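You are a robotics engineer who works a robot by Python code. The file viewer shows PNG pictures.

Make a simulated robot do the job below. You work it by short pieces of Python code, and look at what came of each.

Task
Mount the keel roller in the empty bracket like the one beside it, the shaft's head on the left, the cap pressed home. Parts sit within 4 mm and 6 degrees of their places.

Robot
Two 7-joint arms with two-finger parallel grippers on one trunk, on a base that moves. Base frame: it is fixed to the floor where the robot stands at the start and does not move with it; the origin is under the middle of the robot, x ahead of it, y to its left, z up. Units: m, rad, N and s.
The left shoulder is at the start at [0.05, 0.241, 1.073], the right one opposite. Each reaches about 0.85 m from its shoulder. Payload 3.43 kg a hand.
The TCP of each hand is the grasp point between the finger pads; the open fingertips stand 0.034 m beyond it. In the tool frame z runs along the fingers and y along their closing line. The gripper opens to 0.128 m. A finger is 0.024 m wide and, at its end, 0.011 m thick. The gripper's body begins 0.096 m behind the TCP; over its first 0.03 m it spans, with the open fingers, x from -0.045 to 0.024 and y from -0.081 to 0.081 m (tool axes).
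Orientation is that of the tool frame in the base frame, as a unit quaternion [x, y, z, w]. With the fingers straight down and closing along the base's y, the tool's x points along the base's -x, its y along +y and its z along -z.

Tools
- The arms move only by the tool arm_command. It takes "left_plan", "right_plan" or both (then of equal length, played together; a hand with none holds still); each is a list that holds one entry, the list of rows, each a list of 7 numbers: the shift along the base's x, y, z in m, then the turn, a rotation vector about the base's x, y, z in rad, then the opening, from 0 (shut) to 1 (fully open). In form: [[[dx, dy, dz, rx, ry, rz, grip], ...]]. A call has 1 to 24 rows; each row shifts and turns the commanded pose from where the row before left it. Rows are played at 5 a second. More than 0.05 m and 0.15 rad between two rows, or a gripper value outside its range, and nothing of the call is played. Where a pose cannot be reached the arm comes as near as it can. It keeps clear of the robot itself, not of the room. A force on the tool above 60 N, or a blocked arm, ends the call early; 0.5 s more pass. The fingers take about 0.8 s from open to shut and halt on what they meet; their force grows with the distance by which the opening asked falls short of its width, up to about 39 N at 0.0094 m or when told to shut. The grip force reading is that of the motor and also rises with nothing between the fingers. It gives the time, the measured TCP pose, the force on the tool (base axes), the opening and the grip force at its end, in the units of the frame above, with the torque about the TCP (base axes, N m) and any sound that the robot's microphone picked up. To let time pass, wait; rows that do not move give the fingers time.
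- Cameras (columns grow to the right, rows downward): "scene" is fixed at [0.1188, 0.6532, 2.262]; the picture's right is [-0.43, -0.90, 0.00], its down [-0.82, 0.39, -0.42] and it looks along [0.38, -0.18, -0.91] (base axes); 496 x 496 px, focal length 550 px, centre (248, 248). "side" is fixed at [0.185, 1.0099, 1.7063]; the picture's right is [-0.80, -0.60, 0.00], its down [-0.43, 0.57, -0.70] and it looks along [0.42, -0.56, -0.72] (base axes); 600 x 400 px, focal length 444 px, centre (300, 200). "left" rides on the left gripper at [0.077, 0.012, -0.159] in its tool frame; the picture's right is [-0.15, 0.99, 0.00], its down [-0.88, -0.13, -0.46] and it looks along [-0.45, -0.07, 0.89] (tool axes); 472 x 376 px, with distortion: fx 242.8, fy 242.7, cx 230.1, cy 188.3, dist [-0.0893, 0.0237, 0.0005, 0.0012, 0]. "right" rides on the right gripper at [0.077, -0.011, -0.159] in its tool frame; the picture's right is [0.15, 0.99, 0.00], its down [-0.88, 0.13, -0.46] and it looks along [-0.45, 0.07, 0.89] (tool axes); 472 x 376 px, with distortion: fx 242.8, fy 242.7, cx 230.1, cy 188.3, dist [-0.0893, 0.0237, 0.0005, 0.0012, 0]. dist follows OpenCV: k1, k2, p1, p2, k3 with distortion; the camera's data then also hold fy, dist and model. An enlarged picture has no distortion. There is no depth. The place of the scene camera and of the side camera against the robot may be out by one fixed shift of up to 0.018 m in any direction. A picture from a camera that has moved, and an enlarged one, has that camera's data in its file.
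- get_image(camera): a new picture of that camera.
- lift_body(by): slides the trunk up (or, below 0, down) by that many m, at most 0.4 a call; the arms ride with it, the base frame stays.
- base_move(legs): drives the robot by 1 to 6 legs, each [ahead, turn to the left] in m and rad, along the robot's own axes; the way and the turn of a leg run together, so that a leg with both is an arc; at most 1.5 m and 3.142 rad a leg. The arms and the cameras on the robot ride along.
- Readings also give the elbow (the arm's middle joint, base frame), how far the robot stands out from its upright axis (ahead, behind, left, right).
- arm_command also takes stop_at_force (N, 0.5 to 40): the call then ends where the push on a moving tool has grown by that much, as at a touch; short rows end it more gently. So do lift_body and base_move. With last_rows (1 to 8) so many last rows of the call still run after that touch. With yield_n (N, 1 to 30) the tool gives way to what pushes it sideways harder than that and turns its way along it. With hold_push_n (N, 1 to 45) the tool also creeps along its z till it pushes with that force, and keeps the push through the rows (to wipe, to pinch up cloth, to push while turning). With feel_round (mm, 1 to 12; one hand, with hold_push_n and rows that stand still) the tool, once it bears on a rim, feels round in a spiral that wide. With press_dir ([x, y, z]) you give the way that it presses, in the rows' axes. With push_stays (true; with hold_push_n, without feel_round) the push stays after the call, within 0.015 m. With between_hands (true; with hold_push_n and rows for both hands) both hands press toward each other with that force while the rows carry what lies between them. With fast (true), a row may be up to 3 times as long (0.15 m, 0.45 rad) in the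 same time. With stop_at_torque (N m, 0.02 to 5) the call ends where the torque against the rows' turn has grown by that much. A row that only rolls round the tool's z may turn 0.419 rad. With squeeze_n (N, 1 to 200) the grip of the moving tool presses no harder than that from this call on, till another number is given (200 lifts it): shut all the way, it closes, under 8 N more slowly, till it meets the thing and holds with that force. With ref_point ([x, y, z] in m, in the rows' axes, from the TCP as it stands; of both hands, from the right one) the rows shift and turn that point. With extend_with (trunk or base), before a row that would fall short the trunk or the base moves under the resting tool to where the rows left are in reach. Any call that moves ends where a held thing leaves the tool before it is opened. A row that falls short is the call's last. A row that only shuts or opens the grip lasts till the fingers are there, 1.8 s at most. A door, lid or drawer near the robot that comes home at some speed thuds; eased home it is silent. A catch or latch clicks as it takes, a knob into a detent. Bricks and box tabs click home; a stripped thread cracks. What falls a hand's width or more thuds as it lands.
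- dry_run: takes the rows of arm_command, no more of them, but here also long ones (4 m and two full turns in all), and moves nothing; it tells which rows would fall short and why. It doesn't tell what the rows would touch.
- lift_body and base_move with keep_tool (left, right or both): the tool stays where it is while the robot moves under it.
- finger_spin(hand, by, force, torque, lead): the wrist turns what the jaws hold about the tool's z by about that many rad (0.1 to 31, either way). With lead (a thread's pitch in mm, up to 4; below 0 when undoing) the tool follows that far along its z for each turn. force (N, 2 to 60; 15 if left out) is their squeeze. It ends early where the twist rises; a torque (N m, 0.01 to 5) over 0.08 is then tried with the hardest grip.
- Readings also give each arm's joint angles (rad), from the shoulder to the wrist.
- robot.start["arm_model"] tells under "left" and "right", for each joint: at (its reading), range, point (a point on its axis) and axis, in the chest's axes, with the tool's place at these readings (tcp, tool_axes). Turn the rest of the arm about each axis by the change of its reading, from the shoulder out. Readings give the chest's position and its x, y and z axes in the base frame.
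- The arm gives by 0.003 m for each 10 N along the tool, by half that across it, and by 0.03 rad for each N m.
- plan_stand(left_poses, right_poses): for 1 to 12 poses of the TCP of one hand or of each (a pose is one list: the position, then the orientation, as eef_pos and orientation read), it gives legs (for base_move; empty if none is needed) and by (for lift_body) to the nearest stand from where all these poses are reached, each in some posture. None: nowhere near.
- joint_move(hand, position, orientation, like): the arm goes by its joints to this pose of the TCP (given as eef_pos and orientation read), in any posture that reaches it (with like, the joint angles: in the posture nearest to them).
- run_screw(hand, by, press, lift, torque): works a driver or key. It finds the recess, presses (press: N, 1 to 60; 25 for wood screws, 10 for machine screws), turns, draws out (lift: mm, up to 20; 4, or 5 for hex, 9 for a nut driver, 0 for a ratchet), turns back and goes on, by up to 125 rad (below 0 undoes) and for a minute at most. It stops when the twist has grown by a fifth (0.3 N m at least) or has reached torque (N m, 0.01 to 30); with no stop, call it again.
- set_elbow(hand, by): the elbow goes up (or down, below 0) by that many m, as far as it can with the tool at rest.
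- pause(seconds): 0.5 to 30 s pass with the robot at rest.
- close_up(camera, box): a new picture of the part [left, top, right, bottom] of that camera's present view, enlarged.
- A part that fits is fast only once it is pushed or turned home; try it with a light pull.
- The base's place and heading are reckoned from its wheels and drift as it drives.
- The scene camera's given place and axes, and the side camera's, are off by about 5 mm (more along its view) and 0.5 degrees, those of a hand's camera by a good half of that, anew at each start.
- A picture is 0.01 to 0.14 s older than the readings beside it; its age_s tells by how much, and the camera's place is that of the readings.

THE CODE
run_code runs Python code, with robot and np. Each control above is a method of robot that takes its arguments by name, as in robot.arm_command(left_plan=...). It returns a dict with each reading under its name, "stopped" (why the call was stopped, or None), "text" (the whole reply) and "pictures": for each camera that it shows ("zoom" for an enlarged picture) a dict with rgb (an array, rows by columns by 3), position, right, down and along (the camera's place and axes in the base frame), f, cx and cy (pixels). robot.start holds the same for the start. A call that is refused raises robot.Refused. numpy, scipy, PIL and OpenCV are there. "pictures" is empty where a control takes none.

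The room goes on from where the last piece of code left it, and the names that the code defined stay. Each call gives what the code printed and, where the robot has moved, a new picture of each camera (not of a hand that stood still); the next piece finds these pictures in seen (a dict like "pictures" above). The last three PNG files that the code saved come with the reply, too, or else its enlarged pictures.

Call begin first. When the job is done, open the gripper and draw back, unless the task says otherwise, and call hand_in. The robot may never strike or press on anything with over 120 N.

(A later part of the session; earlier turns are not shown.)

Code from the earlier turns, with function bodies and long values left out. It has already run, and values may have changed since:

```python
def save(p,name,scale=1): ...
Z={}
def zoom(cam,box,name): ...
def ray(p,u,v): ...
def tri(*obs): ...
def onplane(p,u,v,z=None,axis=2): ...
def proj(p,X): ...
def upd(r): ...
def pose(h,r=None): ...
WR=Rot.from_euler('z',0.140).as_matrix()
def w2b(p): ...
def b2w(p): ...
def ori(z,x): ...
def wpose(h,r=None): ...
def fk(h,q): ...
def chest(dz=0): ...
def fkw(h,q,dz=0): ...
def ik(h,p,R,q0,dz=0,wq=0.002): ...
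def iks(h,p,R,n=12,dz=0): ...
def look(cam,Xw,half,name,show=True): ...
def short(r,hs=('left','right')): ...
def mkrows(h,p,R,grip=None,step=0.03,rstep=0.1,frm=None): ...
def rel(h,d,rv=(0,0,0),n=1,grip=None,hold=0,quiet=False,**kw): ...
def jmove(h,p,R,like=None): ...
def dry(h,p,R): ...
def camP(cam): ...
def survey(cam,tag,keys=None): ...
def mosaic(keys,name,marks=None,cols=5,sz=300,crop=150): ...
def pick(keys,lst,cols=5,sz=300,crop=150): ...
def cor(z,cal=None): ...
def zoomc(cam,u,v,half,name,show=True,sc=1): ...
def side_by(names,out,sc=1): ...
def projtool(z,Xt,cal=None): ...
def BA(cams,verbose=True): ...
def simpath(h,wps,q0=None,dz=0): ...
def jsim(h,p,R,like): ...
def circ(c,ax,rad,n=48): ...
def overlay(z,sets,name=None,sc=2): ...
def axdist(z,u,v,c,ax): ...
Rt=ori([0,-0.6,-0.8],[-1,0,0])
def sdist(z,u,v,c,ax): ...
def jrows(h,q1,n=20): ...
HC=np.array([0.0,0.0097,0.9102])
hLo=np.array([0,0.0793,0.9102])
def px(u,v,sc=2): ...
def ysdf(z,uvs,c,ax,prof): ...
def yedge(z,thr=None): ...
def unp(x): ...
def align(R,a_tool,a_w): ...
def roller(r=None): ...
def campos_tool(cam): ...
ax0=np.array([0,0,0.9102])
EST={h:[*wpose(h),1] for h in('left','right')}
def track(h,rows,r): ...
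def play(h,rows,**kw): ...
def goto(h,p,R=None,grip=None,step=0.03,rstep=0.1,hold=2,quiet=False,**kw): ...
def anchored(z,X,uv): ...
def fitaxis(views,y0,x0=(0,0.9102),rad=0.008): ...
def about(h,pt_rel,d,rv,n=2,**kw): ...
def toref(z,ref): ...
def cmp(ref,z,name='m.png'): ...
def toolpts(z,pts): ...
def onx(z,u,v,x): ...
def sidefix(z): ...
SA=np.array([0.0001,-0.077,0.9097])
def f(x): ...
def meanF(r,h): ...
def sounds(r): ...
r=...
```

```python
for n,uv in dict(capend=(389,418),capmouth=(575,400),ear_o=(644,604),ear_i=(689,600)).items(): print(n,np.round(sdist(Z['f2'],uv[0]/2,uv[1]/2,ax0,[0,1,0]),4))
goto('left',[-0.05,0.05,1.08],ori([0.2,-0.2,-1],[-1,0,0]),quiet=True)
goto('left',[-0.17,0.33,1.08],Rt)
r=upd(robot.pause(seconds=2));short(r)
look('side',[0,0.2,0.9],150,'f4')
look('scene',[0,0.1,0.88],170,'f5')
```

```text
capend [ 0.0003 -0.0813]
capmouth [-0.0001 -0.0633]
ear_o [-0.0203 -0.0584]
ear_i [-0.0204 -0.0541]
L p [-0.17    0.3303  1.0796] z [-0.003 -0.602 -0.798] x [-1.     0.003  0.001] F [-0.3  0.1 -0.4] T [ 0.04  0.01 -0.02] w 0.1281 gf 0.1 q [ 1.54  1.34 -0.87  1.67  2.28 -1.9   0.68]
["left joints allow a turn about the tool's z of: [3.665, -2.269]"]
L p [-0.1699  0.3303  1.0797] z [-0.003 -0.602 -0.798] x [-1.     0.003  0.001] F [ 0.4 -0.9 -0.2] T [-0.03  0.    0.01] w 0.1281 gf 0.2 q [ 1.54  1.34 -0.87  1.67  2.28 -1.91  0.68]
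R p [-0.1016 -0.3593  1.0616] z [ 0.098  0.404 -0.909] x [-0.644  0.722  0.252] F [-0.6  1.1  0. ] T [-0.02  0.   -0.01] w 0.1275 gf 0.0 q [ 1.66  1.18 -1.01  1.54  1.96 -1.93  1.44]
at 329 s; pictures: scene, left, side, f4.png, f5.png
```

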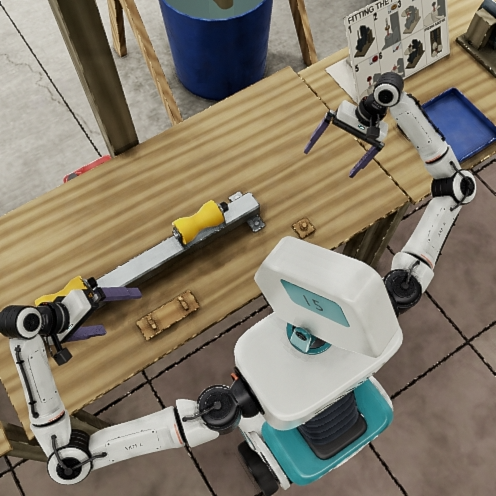

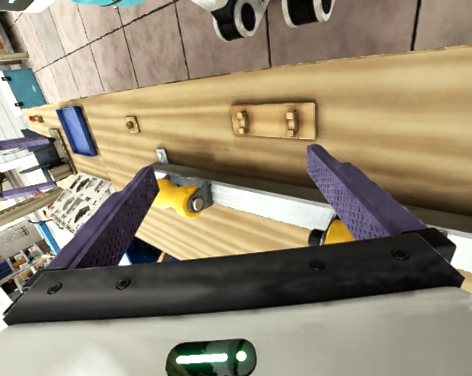

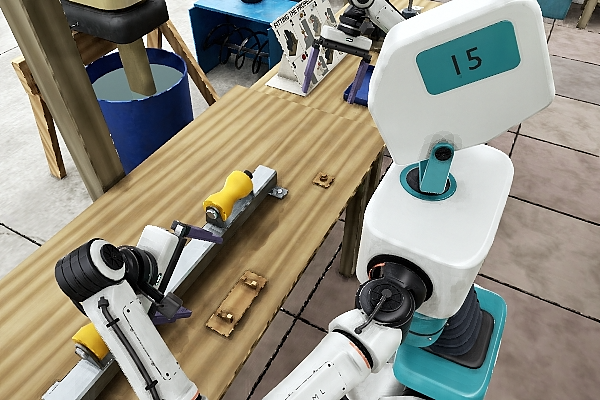

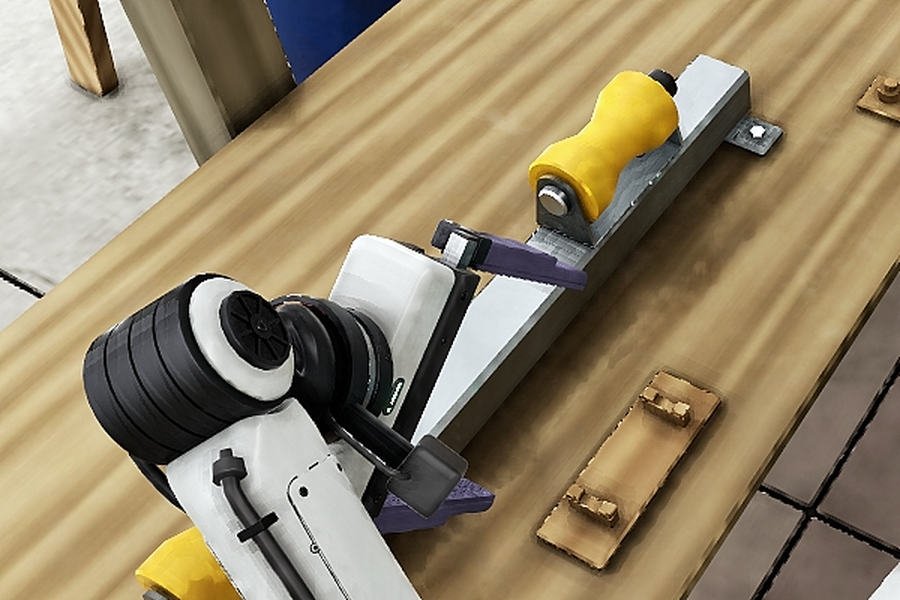

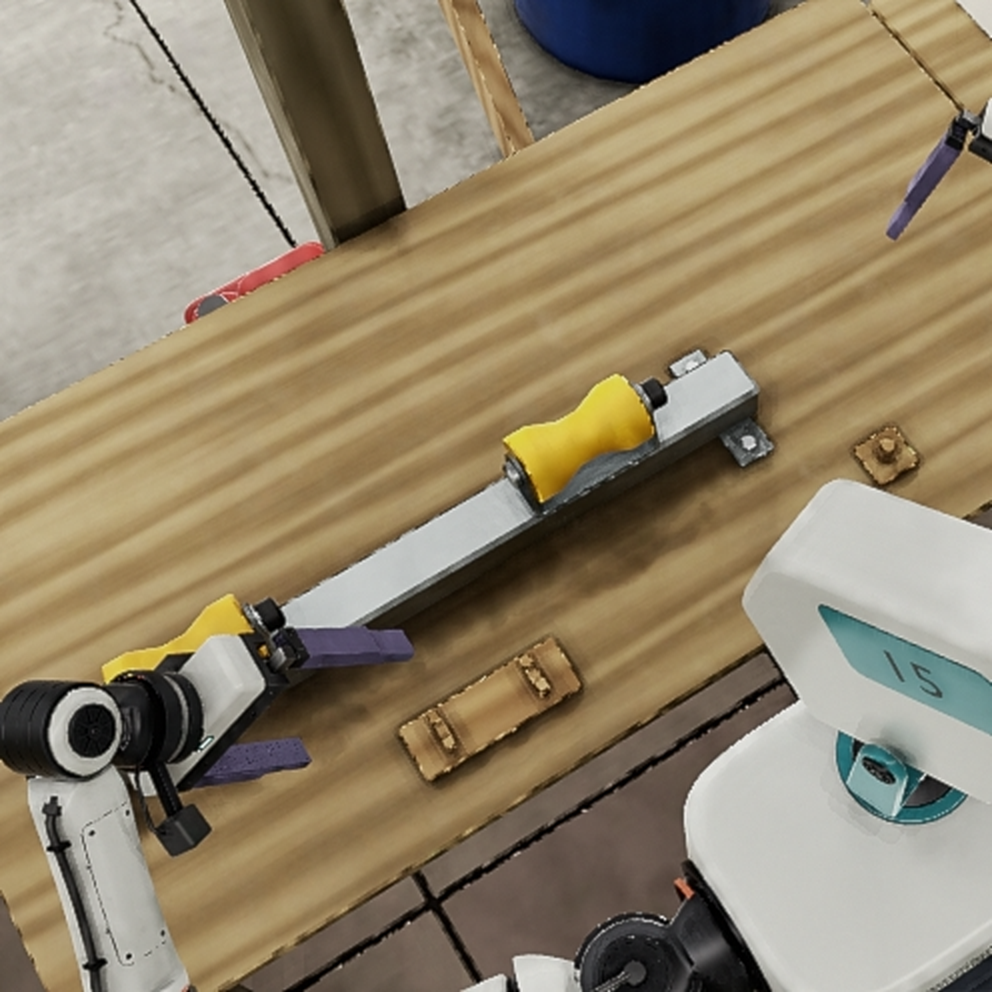

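Request:
hand_in()

```text
Handed in.
```

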